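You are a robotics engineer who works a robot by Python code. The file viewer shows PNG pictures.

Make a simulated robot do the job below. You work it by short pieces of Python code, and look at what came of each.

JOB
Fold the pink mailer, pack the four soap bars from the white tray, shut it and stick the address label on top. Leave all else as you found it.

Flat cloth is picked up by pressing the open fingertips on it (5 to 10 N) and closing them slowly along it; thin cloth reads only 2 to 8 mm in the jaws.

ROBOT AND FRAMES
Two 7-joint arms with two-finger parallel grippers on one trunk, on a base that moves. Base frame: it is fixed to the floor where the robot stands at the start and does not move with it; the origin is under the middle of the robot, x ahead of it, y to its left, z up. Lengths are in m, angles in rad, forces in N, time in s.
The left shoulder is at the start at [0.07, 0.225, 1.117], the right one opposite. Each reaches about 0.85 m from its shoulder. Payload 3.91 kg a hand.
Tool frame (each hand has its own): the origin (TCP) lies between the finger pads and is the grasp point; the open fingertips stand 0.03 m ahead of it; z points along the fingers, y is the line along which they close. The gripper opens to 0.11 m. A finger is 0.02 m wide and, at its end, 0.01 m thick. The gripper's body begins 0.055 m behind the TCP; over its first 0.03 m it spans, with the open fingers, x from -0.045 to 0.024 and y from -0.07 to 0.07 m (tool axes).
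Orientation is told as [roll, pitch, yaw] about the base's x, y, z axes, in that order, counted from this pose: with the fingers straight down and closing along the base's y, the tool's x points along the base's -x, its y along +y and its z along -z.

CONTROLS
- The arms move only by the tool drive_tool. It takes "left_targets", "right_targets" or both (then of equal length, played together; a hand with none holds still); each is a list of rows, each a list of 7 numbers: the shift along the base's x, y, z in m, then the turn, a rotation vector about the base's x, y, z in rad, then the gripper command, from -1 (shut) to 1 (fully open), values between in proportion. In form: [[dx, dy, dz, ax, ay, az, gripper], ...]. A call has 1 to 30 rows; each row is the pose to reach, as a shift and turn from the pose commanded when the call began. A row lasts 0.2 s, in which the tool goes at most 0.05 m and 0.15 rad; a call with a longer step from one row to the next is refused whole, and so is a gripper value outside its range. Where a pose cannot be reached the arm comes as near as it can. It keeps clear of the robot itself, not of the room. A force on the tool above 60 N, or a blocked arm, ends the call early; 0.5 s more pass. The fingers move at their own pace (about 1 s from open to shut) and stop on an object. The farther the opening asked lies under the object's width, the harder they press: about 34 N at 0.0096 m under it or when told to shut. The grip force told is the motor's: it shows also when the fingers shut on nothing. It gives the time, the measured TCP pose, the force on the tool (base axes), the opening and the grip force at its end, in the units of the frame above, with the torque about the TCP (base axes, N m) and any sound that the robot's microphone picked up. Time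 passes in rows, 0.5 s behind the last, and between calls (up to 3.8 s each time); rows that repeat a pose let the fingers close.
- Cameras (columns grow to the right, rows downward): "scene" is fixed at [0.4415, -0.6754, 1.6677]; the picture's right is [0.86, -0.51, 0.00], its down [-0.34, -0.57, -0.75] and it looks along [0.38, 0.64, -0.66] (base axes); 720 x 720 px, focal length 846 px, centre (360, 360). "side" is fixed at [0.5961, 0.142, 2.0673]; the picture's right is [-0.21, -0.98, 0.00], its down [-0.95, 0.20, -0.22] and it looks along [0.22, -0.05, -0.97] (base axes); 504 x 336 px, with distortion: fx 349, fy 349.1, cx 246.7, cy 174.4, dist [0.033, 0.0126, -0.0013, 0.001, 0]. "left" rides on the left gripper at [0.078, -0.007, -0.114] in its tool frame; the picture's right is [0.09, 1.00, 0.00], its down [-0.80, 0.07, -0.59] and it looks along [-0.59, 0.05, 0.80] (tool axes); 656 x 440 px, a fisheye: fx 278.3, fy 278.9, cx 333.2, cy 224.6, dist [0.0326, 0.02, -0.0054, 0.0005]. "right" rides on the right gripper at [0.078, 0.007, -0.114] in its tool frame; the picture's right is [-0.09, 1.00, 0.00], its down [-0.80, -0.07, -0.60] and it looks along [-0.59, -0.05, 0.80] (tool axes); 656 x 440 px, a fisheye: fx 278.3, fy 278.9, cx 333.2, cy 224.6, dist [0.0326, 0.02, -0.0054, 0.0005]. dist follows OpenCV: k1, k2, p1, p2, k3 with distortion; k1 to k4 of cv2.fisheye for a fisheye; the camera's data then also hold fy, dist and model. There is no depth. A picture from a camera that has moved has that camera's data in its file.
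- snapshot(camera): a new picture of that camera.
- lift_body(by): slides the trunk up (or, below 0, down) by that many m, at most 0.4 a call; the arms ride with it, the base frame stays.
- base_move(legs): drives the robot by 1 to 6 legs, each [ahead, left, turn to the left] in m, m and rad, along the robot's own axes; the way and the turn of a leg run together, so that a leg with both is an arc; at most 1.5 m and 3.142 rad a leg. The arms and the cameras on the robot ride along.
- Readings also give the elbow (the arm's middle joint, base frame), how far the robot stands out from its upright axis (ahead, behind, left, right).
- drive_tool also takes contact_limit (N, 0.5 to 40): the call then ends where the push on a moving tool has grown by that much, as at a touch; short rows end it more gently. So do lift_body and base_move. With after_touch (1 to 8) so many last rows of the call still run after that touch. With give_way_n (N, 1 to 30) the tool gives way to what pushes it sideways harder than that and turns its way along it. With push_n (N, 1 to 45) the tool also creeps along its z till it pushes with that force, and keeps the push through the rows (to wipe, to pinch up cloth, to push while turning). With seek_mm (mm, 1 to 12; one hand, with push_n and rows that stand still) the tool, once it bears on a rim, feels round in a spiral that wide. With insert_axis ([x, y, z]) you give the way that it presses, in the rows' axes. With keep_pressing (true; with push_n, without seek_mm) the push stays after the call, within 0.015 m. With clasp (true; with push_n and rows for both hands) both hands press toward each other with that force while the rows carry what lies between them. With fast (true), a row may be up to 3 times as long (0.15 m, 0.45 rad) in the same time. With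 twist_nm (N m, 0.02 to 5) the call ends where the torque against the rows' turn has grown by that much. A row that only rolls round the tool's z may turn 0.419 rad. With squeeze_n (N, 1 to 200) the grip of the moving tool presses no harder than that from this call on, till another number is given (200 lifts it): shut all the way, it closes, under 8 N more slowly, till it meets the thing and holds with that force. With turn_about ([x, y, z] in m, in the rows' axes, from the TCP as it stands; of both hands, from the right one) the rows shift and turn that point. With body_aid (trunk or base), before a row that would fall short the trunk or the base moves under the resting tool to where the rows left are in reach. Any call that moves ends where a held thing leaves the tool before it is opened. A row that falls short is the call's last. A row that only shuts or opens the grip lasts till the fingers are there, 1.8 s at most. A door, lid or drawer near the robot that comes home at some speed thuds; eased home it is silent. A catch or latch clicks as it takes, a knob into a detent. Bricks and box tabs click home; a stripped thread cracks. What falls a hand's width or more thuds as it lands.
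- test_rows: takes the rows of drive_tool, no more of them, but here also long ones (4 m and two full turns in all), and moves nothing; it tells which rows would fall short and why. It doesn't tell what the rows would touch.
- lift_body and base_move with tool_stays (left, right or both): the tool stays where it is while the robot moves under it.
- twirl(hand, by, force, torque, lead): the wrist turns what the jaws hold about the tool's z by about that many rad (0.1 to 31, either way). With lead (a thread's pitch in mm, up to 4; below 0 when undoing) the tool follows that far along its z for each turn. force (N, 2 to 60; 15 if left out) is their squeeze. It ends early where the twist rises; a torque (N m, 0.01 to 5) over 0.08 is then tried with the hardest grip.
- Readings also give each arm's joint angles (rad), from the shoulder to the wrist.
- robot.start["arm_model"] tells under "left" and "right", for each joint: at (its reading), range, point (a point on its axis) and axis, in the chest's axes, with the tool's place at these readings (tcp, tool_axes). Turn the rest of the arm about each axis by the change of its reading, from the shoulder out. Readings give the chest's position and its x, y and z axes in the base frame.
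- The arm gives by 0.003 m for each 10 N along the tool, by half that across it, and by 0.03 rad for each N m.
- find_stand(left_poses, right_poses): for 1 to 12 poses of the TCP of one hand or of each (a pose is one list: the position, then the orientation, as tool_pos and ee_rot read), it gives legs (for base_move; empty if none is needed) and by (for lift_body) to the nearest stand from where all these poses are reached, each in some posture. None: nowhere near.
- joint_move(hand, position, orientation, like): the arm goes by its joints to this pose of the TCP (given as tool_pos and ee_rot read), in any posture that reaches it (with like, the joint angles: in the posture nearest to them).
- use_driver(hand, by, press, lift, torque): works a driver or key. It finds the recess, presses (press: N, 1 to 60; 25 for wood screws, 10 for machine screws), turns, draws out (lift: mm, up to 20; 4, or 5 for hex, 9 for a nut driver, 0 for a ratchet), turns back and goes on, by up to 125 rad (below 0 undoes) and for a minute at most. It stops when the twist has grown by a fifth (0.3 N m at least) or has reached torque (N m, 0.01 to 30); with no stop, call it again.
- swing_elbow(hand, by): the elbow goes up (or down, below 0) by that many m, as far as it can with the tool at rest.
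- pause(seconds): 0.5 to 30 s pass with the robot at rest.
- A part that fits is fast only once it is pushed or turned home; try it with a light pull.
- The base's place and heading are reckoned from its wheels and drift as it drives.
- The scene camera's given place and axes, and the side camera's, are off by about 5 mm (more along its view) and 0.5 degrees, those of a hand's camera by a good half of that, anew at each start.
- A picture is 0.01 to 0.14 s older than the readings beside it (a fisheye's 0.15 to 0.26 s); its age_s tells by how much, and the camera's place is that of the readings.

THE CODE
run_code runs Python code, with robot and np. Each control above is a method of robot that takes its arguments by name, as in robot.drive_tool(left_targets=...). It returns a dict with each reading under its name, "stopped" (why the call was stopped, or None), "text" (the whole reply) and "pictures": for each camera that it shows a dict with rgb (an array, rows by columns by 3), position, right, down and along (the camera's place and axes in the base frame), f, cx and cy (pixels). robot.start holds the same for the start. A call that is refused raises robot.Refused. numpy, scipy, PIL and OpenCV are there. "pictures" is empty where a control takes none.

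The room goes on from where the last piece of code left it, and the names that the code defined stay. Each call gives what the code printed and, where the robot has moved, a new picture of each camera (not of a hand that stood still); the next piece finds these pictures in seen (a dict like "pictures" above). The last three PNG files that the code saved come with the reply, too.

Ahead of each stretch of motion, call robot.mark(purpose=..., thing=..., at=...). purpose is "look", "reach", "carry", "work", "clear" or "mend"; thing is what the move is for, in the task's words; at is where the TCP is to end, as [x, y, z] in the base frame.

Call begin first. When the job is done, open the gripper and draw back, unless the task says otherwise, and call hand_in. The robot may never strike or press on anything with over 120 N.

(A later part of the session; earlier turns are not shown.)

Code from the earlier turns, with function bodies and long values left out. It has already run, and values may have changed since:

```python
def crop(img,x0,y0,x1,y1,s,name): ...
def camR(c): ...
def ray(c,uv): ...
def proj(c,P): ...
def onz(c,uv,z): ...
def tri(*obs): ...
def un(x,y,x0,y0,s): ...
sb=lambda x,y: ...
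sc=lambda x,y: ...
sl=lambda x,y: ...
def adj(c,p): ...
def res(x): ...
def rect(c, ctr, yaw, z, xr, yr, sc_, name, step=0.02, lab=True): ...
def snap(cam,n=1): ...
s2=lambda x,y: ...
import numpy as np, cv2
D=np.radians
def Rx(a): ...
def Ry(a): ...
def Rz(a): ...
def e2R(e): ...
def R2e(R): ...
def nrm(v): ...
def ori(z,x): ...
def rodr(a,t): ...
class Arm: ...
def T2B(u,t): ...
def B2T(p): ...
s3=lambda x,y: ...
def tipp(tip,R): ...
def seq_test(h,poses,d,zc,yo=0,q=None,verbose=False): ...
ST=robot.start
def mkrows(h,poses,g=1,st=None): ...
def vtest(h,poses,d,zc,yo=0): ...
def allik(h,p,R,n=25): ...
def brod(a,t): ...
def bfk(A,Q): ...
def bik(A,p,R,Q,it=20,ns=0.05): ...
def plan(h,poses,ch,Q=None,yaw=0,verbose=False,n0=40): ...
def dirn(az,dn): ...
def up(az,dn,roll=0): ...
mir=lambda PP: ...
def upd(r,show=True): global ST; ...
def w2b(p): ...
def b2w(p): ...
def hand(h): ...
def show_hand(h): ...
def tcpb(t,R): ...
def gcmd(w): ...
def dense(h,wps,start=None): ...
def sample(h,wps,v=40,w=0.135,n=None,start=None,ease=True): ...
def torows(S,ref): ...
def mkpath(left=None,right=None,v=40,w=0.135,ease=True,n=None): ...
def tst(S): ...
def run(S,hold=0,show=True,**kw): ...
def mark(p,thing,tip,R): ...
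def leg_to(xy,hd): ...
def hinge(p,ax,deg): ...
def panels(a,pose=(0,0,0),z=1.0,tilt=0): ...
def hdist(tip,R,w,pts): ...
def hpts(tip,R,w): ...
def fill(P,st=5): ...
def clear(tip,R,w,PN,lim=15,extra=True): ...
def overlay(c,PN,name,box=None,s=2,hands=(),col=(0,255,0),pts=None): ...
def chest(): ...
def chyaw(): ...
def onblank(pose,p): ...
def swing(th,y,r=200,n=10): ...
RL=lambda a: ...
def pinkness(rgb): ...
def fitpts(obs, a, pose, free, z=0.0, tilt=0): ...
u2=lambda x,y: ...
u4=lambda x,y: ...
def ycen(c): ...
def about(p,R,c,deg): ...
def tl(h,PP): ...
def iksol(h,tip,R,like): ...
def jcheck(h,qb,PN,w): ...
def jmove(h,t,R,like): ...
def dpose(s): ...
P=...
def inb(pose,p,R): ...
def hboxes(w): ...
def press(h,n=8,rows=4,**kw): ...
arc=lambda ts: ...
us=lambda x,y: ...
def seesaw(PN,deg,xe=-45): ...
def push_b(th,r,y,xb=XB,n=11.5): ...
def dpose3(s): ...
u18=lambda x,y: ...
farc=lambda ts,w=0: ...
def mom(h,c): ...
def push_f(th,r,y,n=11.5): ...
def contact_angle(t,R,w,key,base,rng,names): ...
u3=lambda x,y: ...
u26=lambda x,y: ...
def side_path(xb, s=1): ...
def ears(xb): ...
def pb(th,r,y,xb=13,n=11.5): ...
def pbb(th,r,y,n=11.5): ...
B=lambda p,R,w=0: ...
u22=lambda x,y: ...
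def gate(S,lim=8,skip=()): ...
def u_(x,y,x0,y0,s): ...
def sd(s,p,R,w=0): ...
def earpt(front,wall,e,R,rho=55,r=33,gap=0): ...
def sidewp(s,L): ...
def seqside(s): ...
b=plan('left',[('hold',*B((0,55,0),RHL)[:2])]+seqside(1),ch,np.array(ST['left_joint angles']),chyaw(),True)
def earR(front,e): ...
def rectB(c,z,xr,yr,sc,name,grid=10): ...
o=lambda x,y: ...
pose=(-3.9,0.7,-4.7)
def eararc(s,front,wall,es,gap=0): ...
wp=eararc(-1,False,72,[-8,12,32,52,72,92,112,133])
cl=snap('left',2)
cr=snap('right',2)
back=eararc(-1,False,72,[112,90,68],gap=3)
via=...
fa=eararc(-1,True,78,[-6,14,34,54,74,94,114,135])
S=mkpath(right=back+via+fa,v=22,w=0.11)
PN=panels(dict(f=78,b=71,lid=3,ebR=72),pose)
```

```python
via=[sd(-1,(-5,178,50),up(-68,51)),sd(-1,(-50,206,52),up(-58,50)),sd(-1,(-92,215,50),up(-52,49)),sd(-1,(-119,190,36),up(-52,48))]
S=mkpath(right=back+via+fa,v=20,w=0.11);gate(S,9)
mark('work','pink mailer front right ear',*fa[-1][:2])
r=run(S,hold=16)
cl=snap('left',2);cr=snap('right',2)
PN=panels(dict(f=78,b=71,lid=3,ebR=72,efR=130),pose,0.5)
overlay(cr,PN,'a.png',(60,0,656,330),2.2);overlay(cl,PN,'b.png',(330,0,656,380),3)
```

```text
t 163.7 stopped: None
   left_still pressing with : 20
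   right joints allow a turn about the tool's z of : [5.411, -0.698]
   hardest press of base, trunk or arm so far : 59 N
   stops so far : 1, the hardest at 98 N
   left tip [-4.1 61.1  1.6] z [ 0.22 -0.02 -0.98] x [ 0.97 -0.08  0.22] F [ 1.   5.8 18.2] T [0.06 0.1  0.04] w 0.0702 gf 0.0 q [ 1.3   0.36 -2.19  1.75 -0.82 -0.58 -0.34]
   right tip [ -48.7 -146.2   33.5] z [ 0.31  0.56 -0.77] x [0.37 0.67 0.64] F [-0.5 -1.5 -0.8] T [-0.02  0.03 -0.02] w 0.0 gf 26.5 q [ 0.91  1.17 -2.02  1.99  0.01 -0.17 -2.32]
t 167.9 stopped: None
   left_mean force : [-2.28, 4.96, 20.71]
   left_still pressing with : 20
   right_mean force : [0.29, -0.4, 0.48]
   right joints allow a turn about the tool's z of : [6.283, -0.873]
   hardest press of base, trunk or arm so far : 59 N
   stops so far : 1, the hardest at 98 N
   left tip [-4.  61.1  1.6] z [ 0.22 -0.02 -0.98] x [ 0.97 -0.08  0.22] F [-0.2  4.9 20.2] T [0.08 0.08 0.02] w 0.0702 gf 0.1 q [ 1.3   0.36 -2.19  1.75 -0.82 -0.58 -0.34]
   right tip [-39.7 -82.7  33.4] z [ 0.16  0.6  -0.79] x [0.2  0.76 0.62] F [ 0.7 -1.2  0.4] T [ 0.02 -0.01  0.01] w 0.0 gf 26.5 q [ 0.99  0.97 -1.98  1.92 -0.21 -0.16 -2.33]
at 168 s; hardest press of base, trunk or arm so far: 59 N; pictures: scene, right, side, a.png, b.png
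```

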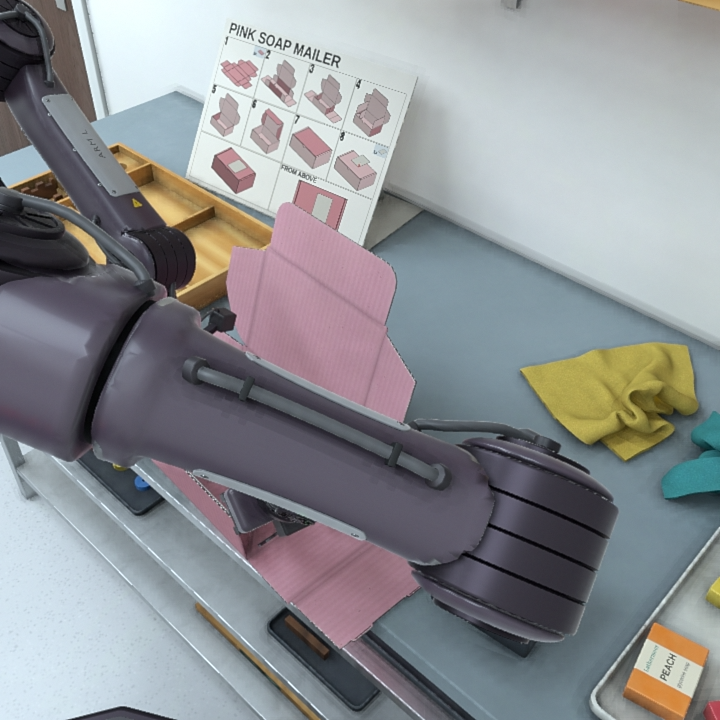

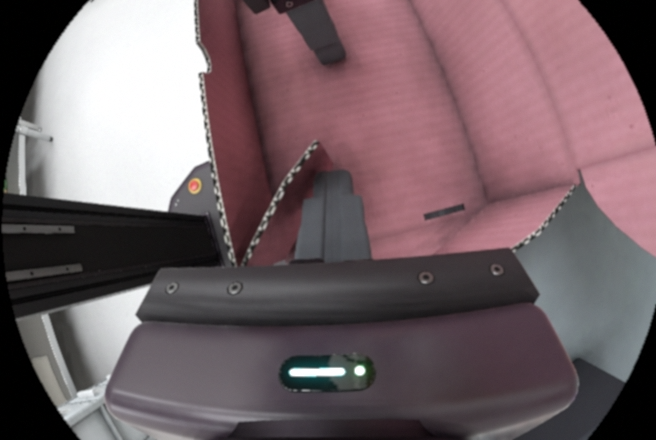

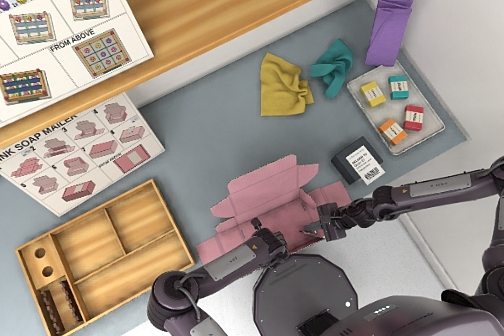

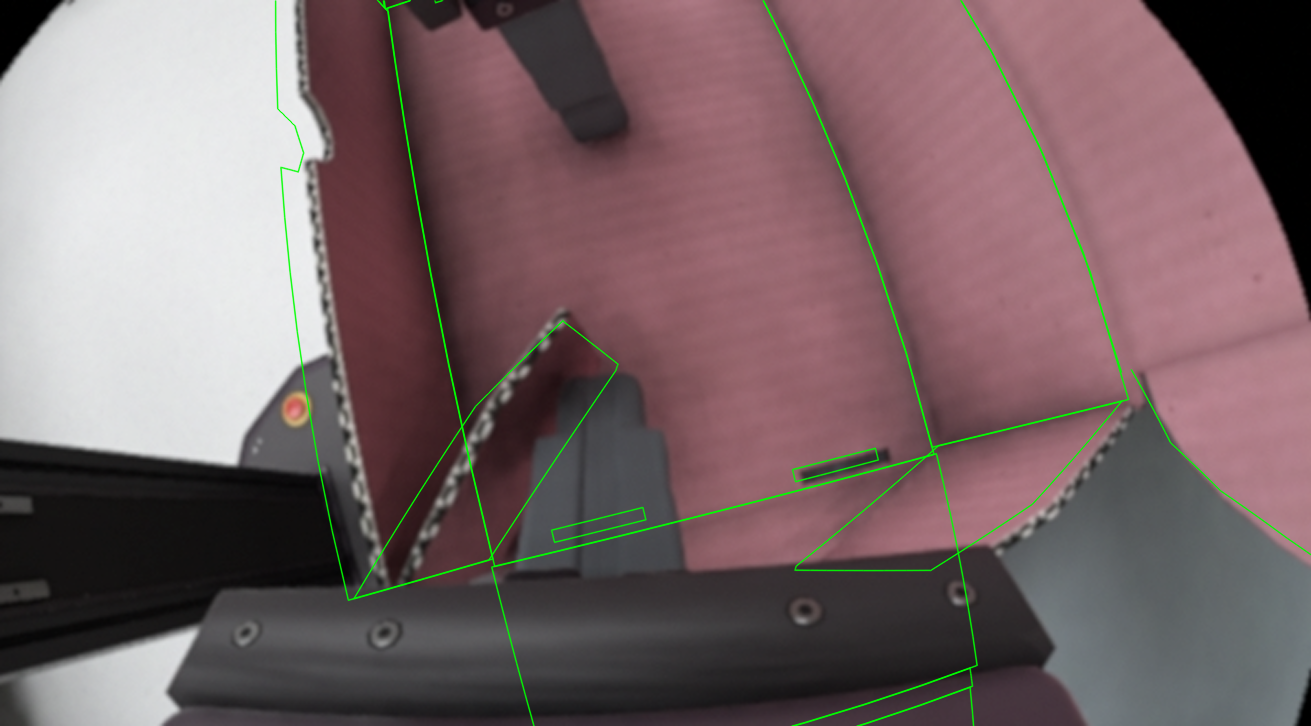

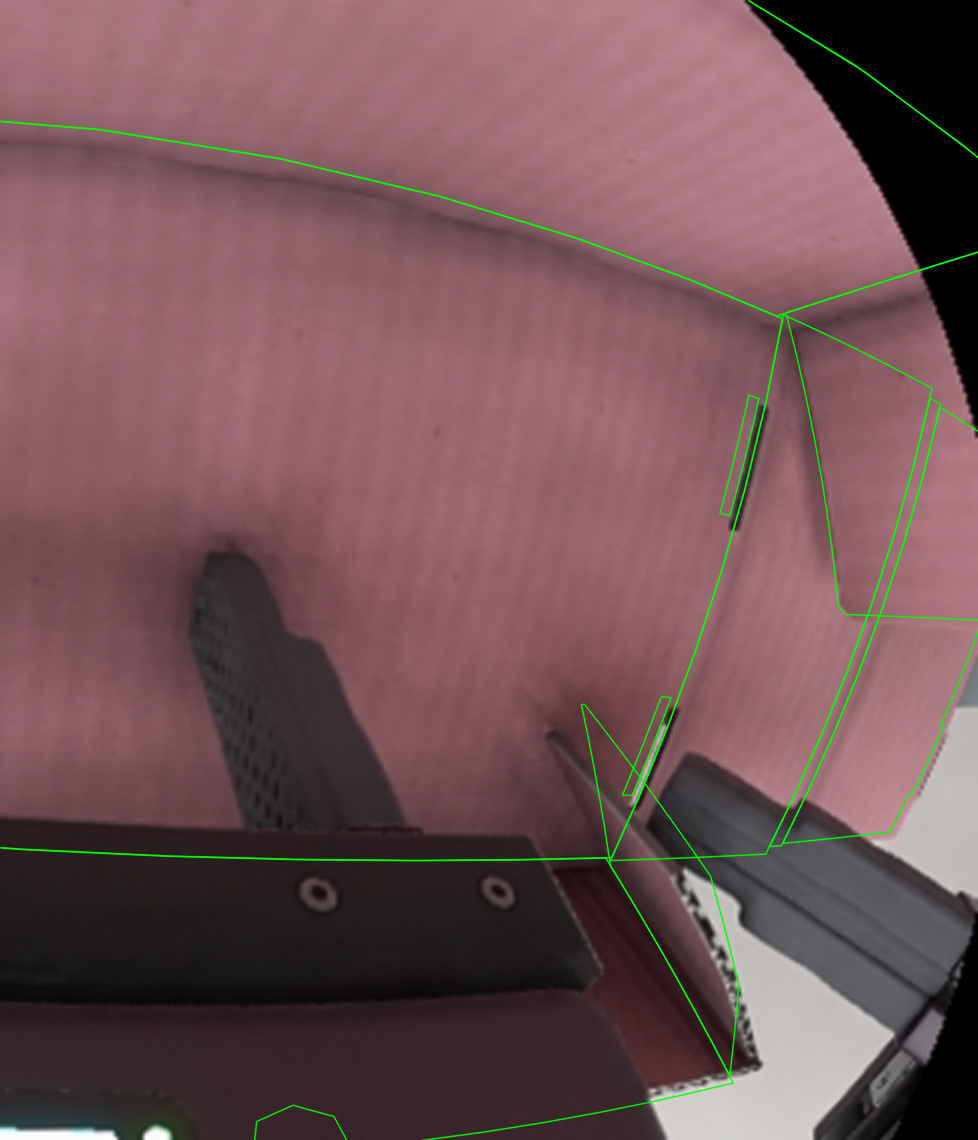

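```python
def Rr(phi,az,dn): return Rx(D(-phi))@up(-az,dn)
def two(pi,po,x,dn):
    pi,po=np.array(pi,float),np.array(po,float);c=(pi+po)/2
    return (x,c[0],c[1]),Rr(np.degrees(np.arctan2(pi[1]-po[1],po[0]-pi[0])),0,dn),np.linalg.norm(pi-po)-10
UNDER=[((-108,186,-6),Rr(0,14,29),0),((-84,185,-21),Rr(0,12,28),0),((-52,182,-35),Rr(0,12,28),0)]
LIFT=[((-52,186,-10),Rr(0,12,28),0),((-52,178,20),Rr(6,12,29),0),((-45,160,45),Rr(25,12,35),8),((-27,137,70),Rr(47,5,54),27),two((99.5,110),(128,64),-6,68)]
ROLL=[two((86,102),(127.5,62),-3,70),two((77.4,88),(127.5,58),0,72),two((73,70),(127.5,51),0,72),two((75,50.5),(127.5,42),0,72),two((88,28),(127,26),0,72)]
def sp(s,L): return [sd(s,*w) for w in L]
ret=eararc(-1,True,78,[112,90,70],gap=3)+sp(-1,[((-58,172,36),up(-52,44),0),((-92,186,22),up(-28,35),0)])
wp=ret+sp(-1,UNDER+LIFT+ROLL)
S=mkpath(right=wp,v=20,w=0.12);gate(S,7);tst(S)
print(plan('right',[(str(i),*w[:2]) for i,w in enumerate(wp)],chest(),np.array(ST['right_joint angles']),chyaw(),True)[:2])
S1=sample('right',sp(-1,LIFT[:-1]),v=12,w=0.1,start=sp(-1,UNDER)[-1][:2])
s_=0
for t,R,w in S1:
    while s_<100:
        PN=panels(dict(sR=s_),pose,0.);P=np.vstack([fill(PN[k],3) for k in('sR','tR','iR')]);f,b=hdist(t,R,w,P)
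        if min(f,b)>1.5: break
        s_+=1
    q=(P-(t-30*R[:,2]))@R;dd=np.min([np.linalg.norm(np.maximum(np.abs(q-c)-e,0),axis=1) for c,e in hboxes(w)],0);j=dd.argmin()
    pb_=(P[j]-[pose[0],pose[1],0])@Rz(D(pose[2]))
    print(t.round(),'w',round(w),'s',s_,'x',round(pb_[0]),'r',round(np.hypot(-pb_[1]-120,pb_[2])),'tool',(q[j]-[0,0,30]).round(),'body',round(b))
```

```text
right 37 rows / 2 : every row is in reach
0 0 [ 0.91  1.05 -1.9   1.92 -0.19 -0.14 -2.34] elbow [-0.19 -0.49  0.44]
1 0 [ 0.82  1.13 -1.85  1.95 -0.14 -0.15 -2.36] elbow [-0.21 -0.5   0.45]
2 0 [ 0.73  1.19 -1.8   1.98 -0.08 -0.16 -2.37] elbow [-0.23 -0.51  0.45]
3 0 [ 0.44  1.26 -1.76  2.03  0.32 -0.18 -2.42] elbow [-0.27 -0.51  0.45]
4 0 [ 0.03  1.05 -1.69  1.9   0.97 -0.2  -2.49] elbow [-0.31 -0.48  0.38]
5 0 [-0.2   0.78 -1.53  1.65  1.22 -0.14 -2.48] elbow [-0.36 -0.43  0.33]
6 0 [-0.2   0.72 -1.46  1.57  1.17 -0.14 -2.45] elbow [-0.36 -0.42  0.31]
7 0 [-0.15  0.69 -1.41  1.51  1.09 -0.15 -2.41] elbow [-0.35 -0.41  0.31]
8 0 [-0.17  0.75 -1.41  1.63  1.1  -0.18 -2.46] elbow [-0.35 -0.42  0.32]
9 0 [-0.18  0.83 -1.4   1.76  1.08 -0.17 -2.41] elbow [-0.35 -0.44  0.34]
10 0 [-0.16  0.96 -1.37  1.88  0.9  -0.1  -2.08] elbow [-0.34 -0.47  0.36]
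11 0 [-0.    1.16 -1.28  2.01  0.41 -0.06 -1.51] elbow [-0.31 -0.5   0.41]
12 0 [ 0.16  1.17 -1.19  1.95  0.03  0.13 -1.19] elbow [-0.28 -0.5   0.42]
13 0 [ 0.25  1.15 -1.18  2.05 -0.18 -0.2  -1.2 ] elbow [-0.27 -0.5   0.42]
14 0 [ 0.34  1.05 -1.16  2.07 -0.42 -0.5  -1.14] elbow [-0.25 -0.49  0.4 ]
15 0 [ 0.4   0.91 -1.17  2.05 -0.61 -0.78 -1.08] elbow [-0.23 -0.46  0.37]
16 0 [ 0.43  0.77 -1.17  1.98 -0.81 -0.99 -0.98] elbow [-0.21 -0.43  0.35]
17 0 [ 0.43  0.69 -1.19  1.9  -0.87 -1.09 -0.97] elbow [-0.2  -0.41  0.33]
([], np.float64(0.25))
[ -71. -178.  -29.] w 0 s 0 x -77 r 76 tool [ 13.   7. -38.] body 31
[ -71. -180.  -18.] w 0 s 8 x -77 r 58 tool [ 12. -13. -32.] body 32
[ -71. -180.   -6.] w 0 s 19 x -77 r 61 tool [ 12. -13. -32.] body 31
[ -71. -178.    6.] w 0 s 30 x -77 r 64 tool [ 12. -14. -32.] body 31
[ -70. -174.   17.] w 0 s 40 x -77 r 67 tool [ 11. -15. -32.] body 32
[ -69. -168.   28.] w 2 s 50 x -77 r 73 tool [ 12. -17. -33.] body 33
[ -67. -163.   36.] w 4 s 56 x -71 r 75 tool [ 11. -18. -28.] body 31
[ -64. -158.   41.] w 6 s 62 x -62 r 75 tool [ 10. -19. -21.] body 28
[ -61. -153.   47.] w 9 s 67 x -41 r 66 tool [  9. -16.   1.] body 25
[ -57. -149.   53.] w 13 s 75 x -50 r 57 tool [-10. -18.   1.] body 27
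[ -53. -144.   59.] w 17 s 82 x -47 r 63 tool [-11. -19.   1.] body 24
[ -49. -140.   64.] w 21 s 88 x -44 r 72 tool [-11. -23.   1.] body 32
[ -44. -136.   68.] w 25 s 91 x -38 r 79 tool [ -9. -23.   1.] body 37
[ -42. -134.   70.] w 27 s 93 x -37 r 83 tool [-11. -25.   1.] body 41
at 168 s; hardest press of base, trunk or arm so far: 59 N; pictures: scene, side
```

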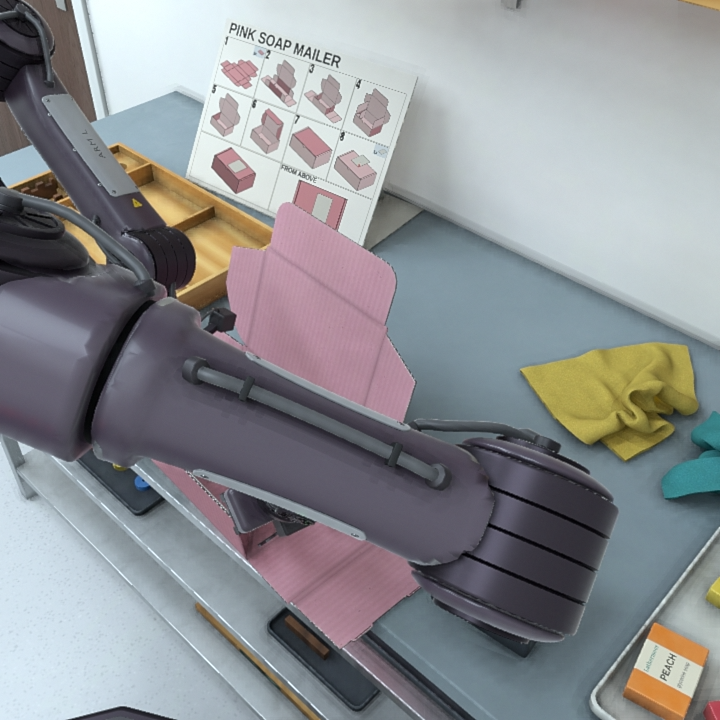

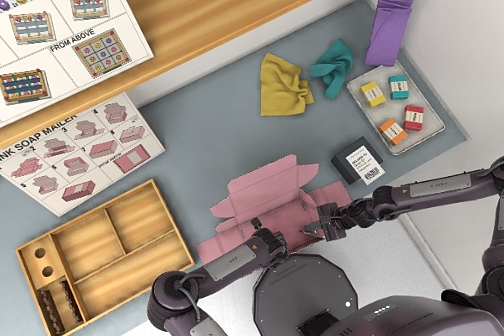

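```python
wp=ret+sp(-1,UNDER)
S=mkpath(right=wp,v=22,w=0.12);gate(S,7)
mark('reach','pink mailer right side panel',*wp[-1][:2])
r=run(S)
if not r['stopped']:
    wp=sp(-1,LIFT);S=mkpath(right=wp,v=12,w=0.1);gate(S,7)
    mark('work','pink mailer right side wall',*wp[-1][:2])
    r=run(S,contact_limit=10)
cl=snap('left',2);cr=snap('right',2)
PN=panels(dict(f=78,b=70,lid=3,ebR=91,efR=91,sR=90,tR=22,iR=22),pose,0.5)
overlay(cr,PN,'a.png',None,2);overlay(cl,PN,'b.png',(330,0,656,380),3)
```

```text
t 171.5 stopped: None
   left_still pressing with : 20
   right joints allow a turn about the tool's z of : [6.283, -0.698]
   hardest press of base, trunk or arm so far : 59 N
   stops so far : 1, the hardest at 98 N
   left tip [-4.  61.   1.6] z [ 0.22 -0.02 -0.98] x [ 0.97 -0.08  0.22] F [-1.3  5.  21.2] T [0.12 0.1  0.04] w 0.0702 gf 0.0 q [ 1.29  0.36 -2.19  1.74 -0.81 -0.58 -0.35]
   right tip [ -70.7 -175.3  -34.1] z [ 0.87  0.12 -0.47] x [0.47 0.07 0.88] F [0.4 0.4 0. ] T [-0.    0.02 -0.01] w 0.0 gf 26.7 q [-0.01  0.69 -1.63  1.48  1.19 -0.24 -2.34]
t 178.5 stopped: None
   left_still pressing with : 20
   right joints allow a turn about the tool's z of : [4.189, -1.92]
   hardest press of base, trunk or arm so far : 59 N
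   stops so far : 1, the hardest at 98 N
   left tip [-3.4 59.4  1.5] z [ 0.22 -0.01 -0.98] x [ 0.97 -0.07  0.22] F [ 0.8  3.2 20.9] T [ 0.13 -0.03  0.29] w 0.0701 gf 0.0 q [ 1.29  0.36 -2.19  1.74 -0.81 -0.59 -0.34]
   right tip [ -20.8 -116.5   87.8] z [ 0.44  0.76 -0.49] x [ 0.9  -0.4   0.19] F [-1.9 -2.9 -0.1] T [ 0.01 -0.01  0.09] w 0.044 gf 0.0 q [ 0.37  1.2  -1.47  1.95  0.14  0.14 -1.13]
at 180 s; hardest press of base, trunk or arm so far: 59 N; pictures: scene, right, side, a.png, b.png
```

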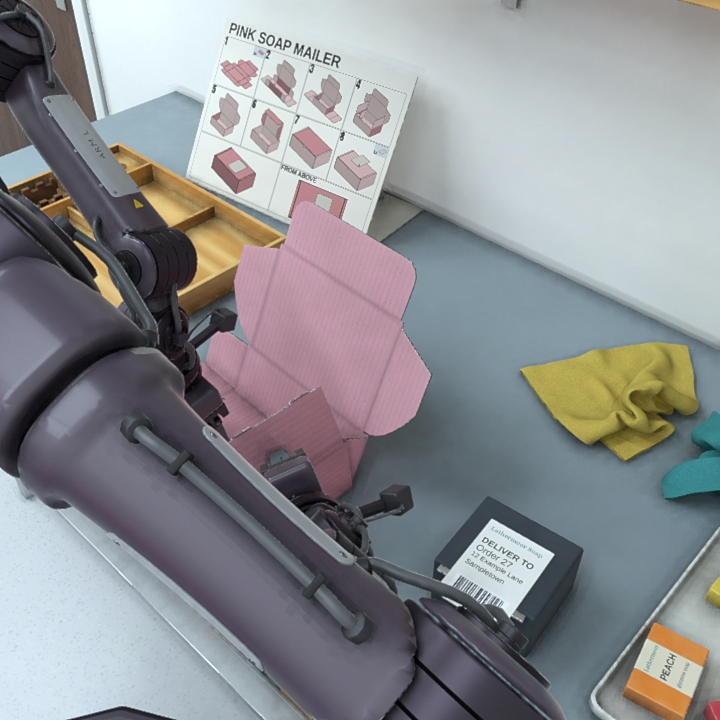

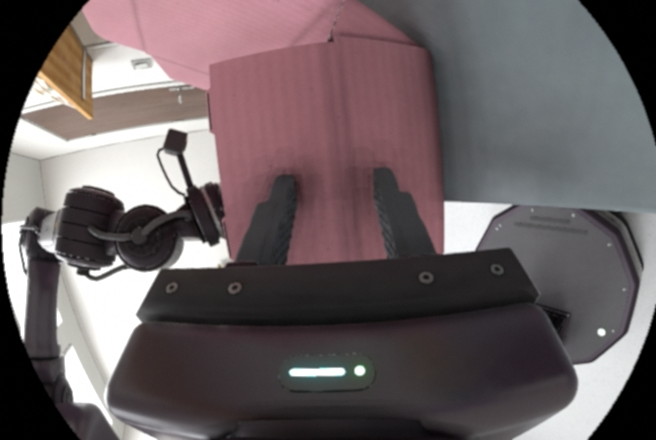

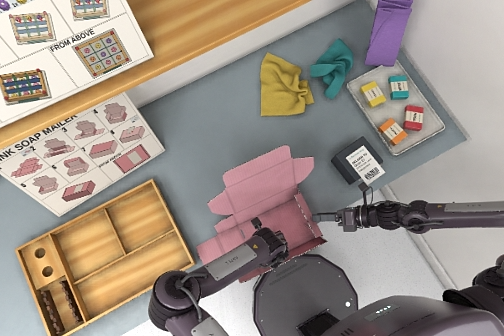

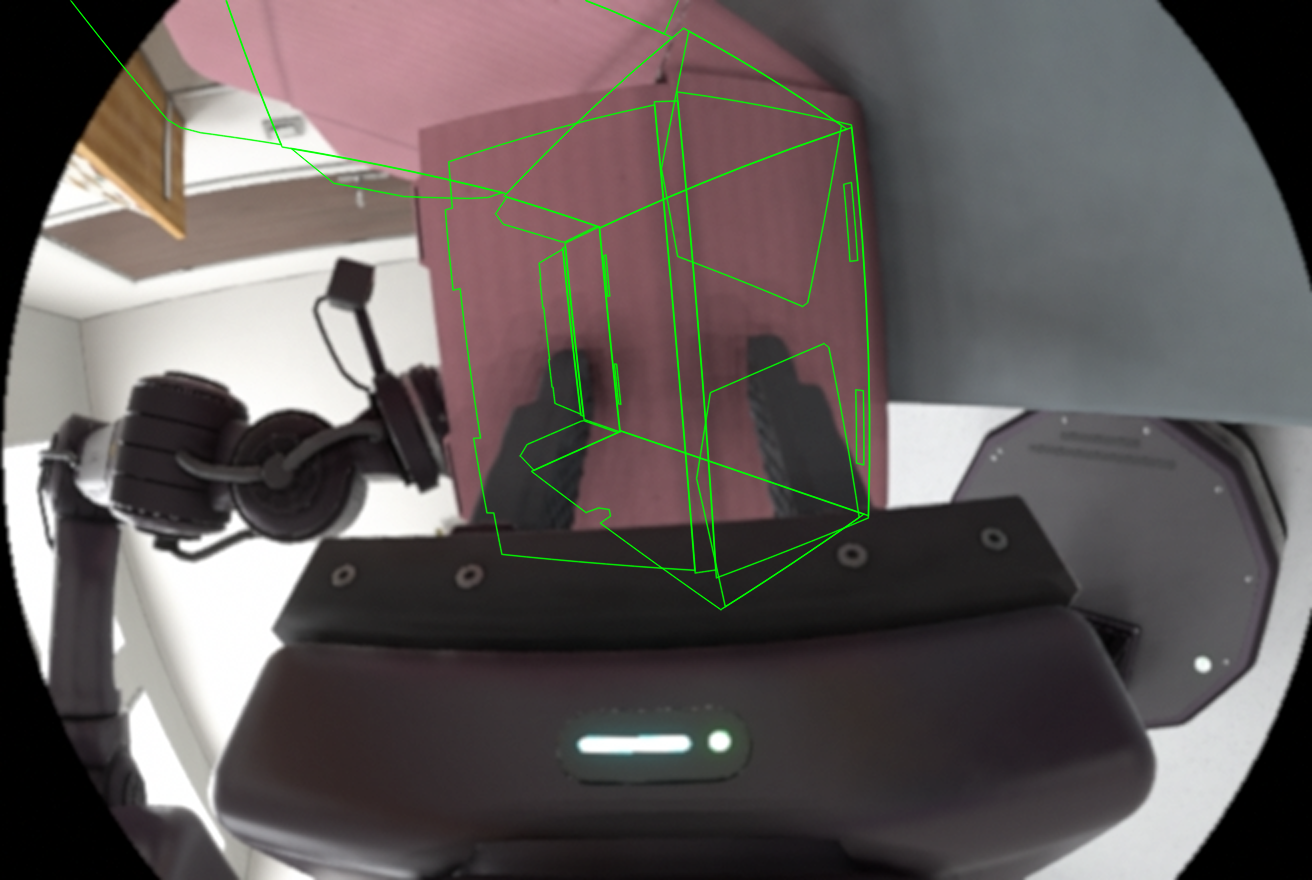

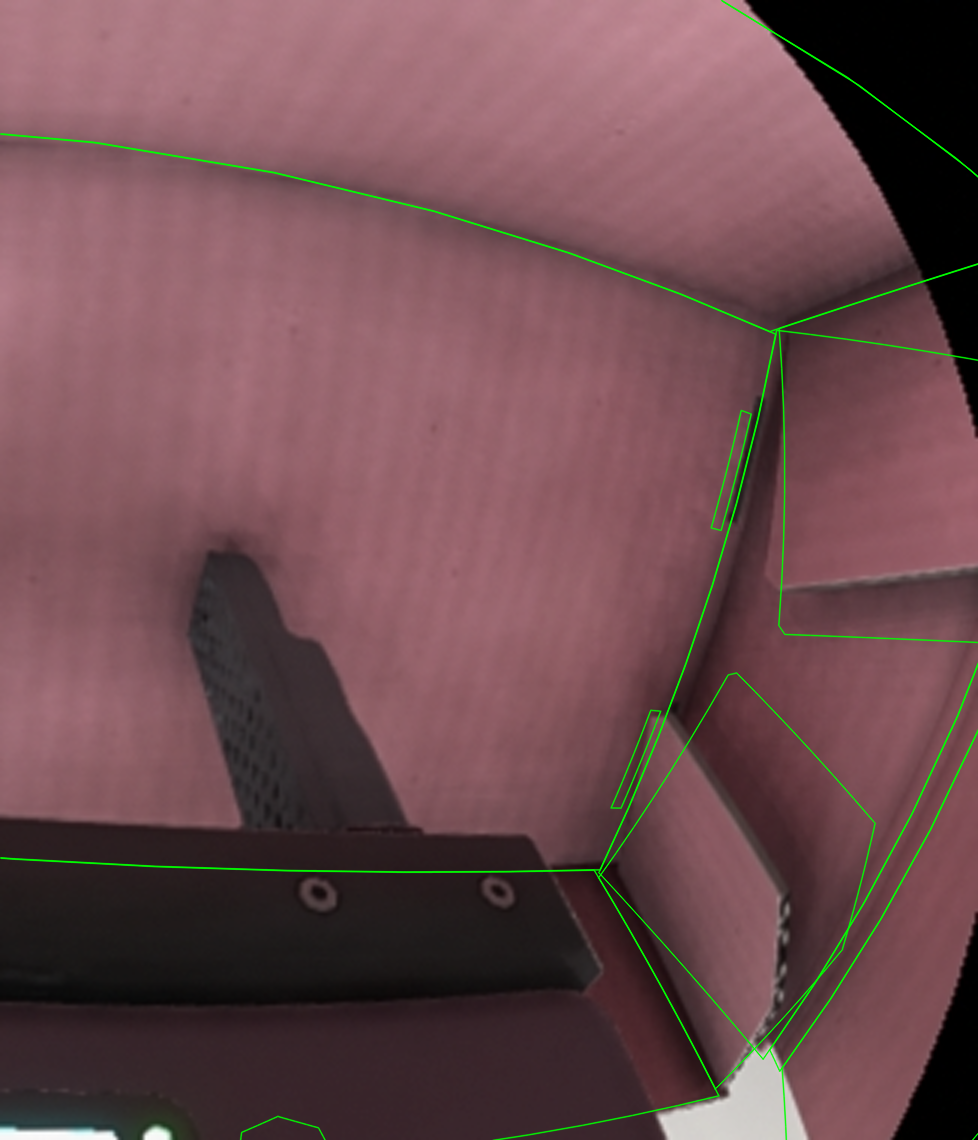

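```python
cs=snap('scene',3);cd=snap('side',3)
PN=panels(dict(f=78,b=64,lid=3,ebR=100,efR=110,sR=97,tR=12,iR=12),pose,0.5)
overlay(cs,PN,'a.png',(180,180,460,520),4)
overlay(cd,PN,'b.png',(180,130,380,310),6)
crop(cr['rgb'],190,0,470,270,4.5,'c.png')
```

```text
at 183 s; hardest press of base, trunk or arm so far: 59 N; pictures: a.png, b.png, c.png
```

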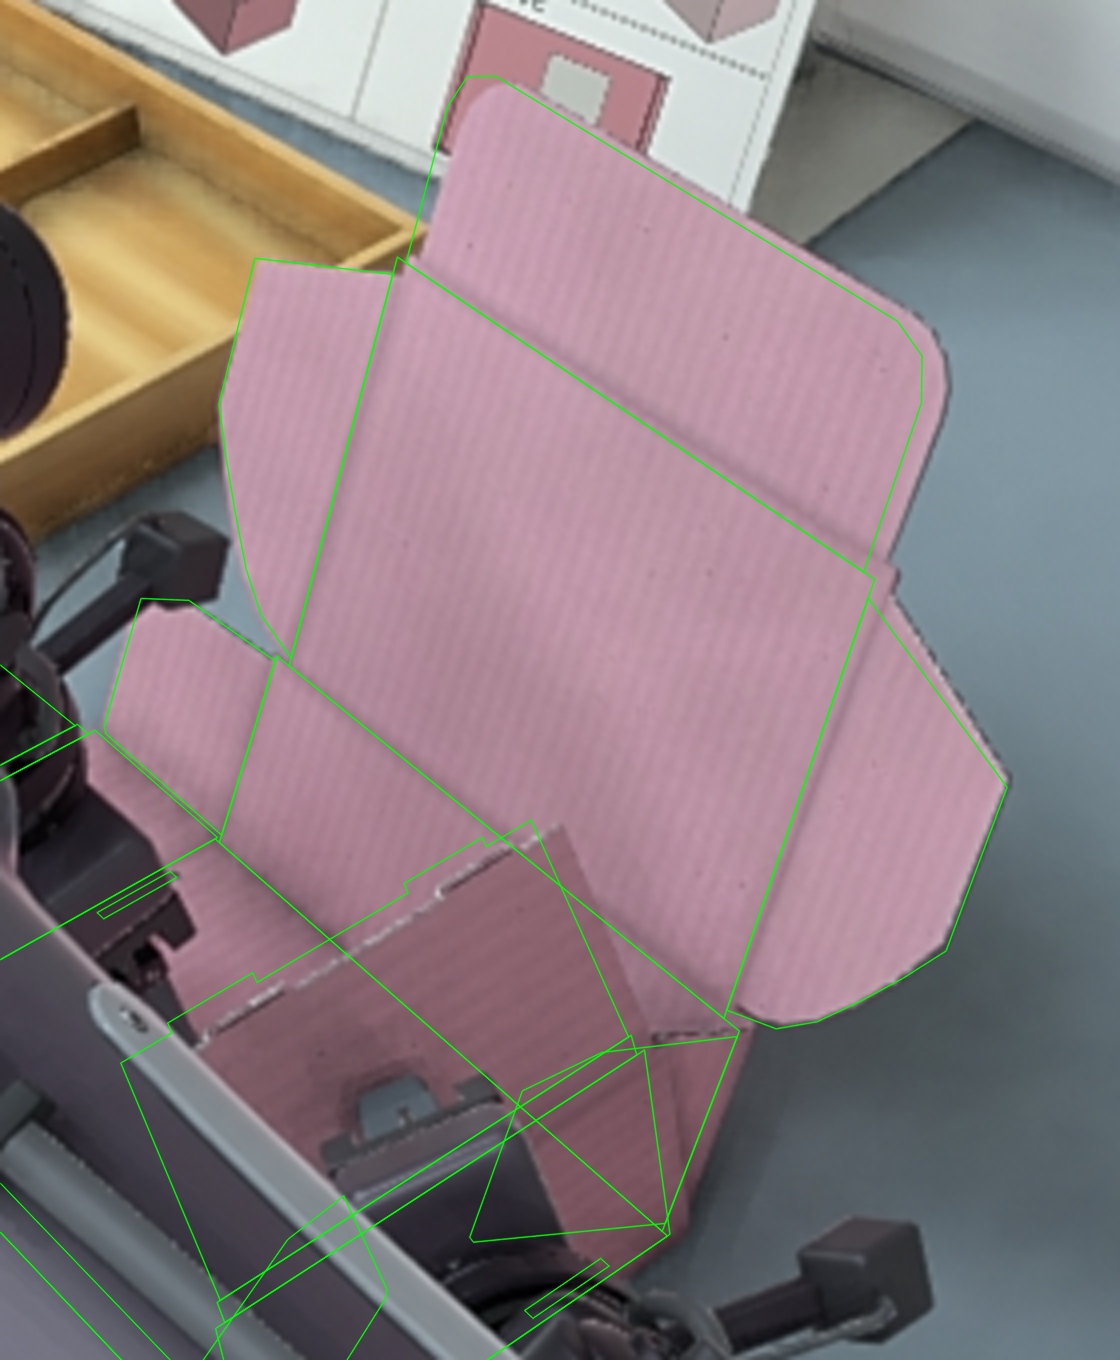

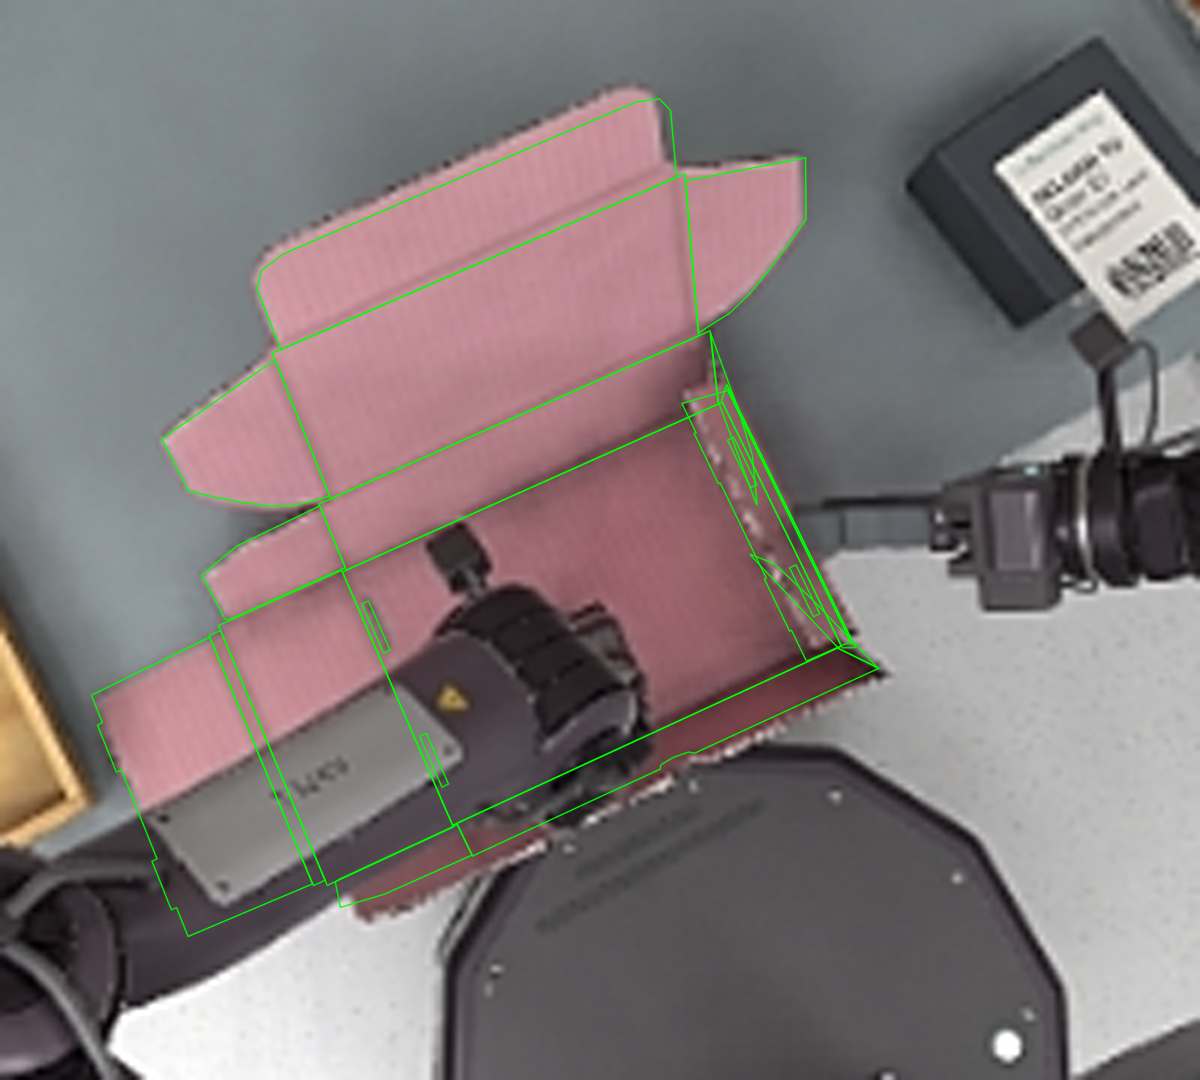

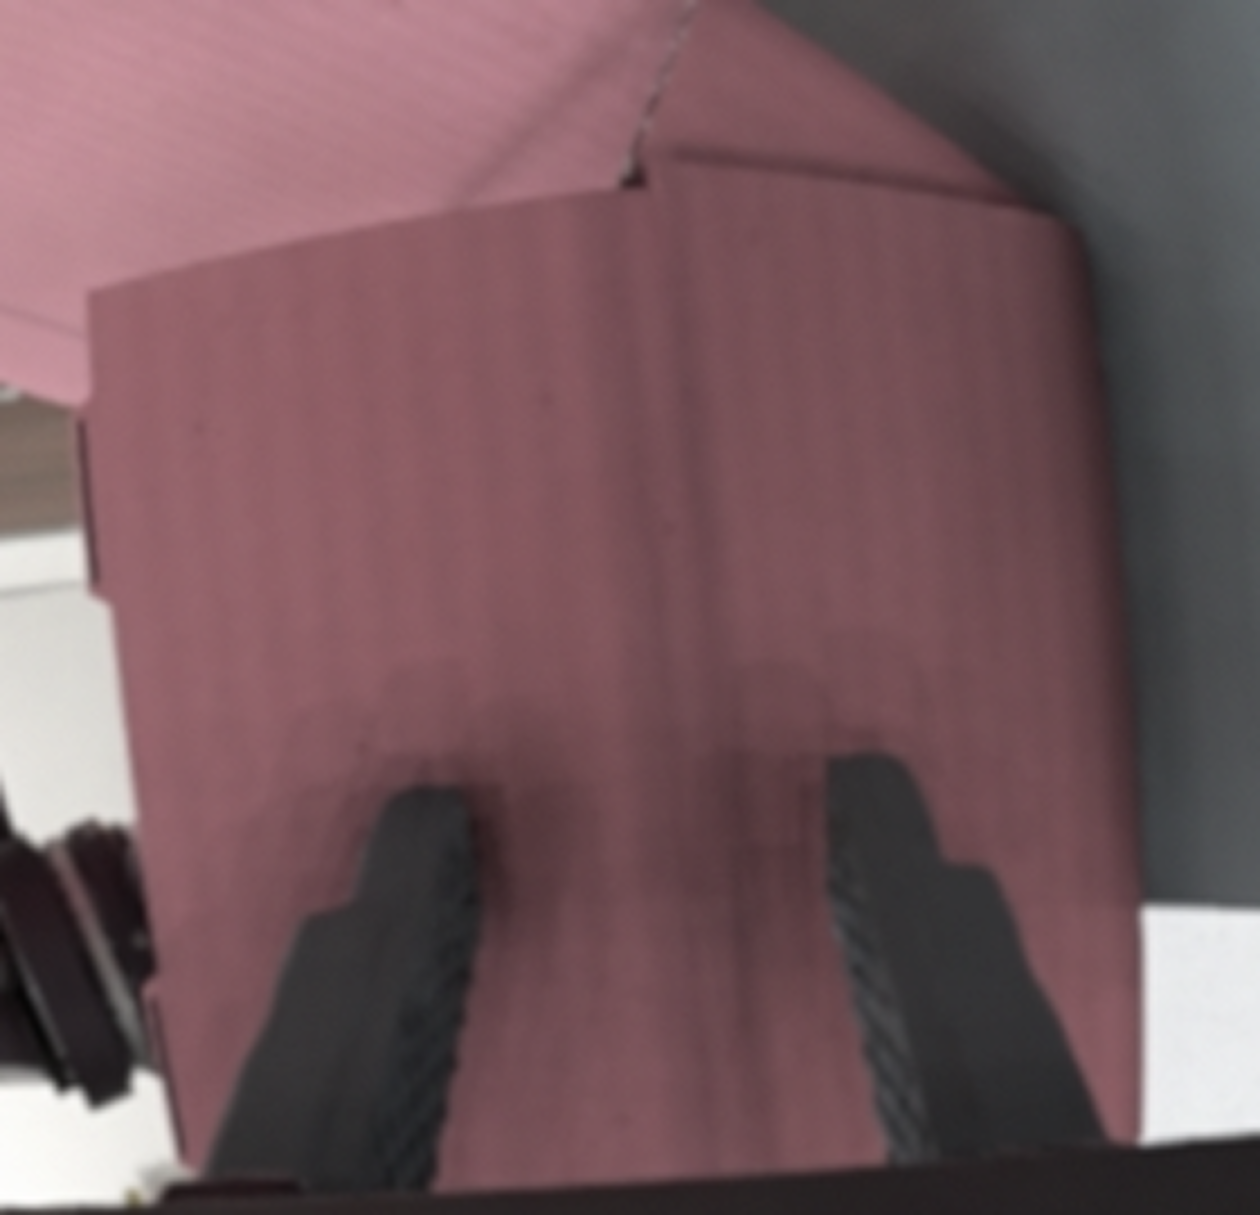

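```python
pose=(-2.8,-1.0,-3.9)
R1=[two((96.5,104.5),(128,62),-8,69),two((89,96),(127.5,60),-6,71),two((85,85.6),(127.5,57),-5,72)]
wp=sp(-1,[(p,R,42.5) for p,R,w in R1]);S=mkpath(right=wp,v=8,w=0.08);gate(S,7)
mark('work','pink mailer right inner wall',*wp[-1][:2])
r=run(S,hold=2,contact_limit=14)
cl=snap('left');cr=snap('right');cs=snap('scene');cd=snap('side')
PN=panels(dict(f=76,b=66,lid=3,ebR=95,efR=95,sR=90,tR=47,iR=47),pose,0.5)
overlay(cr,PN,'a.png',(150,0,520,280),3.3);overlay(cl,PN,'b.png',(400,0,656,400),3);overlay(cs,PN,'c.png',(180,180,460,560),3.3)
```

```text
t 185.5 stopped: None
   left_mean force : [1.29, 2.42, 19.3]
   left_still pressing with : 20
   right_mean force : [-4.66, -1.24, 11.8]
   right joints allow a turn about the tool's z of : [5.061, -1.92]
   hardest press of base, trunk or arm so far : 59 N
   stops so far : 1, the hardest at 98 N
   left tip [-3.4 59.4  1.5] z [ 0.22 -0.02 -0.97] x [ 0.97 -0.07  0.22] F [ 2.3  1.5 19.7] T [ 0.1  -0.01  0.26] w 0.0701 gf 0.1 q [ 1.29  0.36 -2.19  1.74 -0.82 -0.59 -0.34]
   right tip [ -17.  -104.2   74.6] z [ 0.34  0.52 -0.78] x [ 0.94 -0.23  0.26] F [-4.9  0.7 10.9] T [0.39 0.03 0.14] w 0.0434 gf 2.5 q [ 0.59  1.12 -1.48  2.07 -0.26 -0.38 -1.1 ]
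at 186 s; hardest press of base, trunk or arm so far: 59 N; pictures: scene, right, side, a.png, b.png, c.png
```

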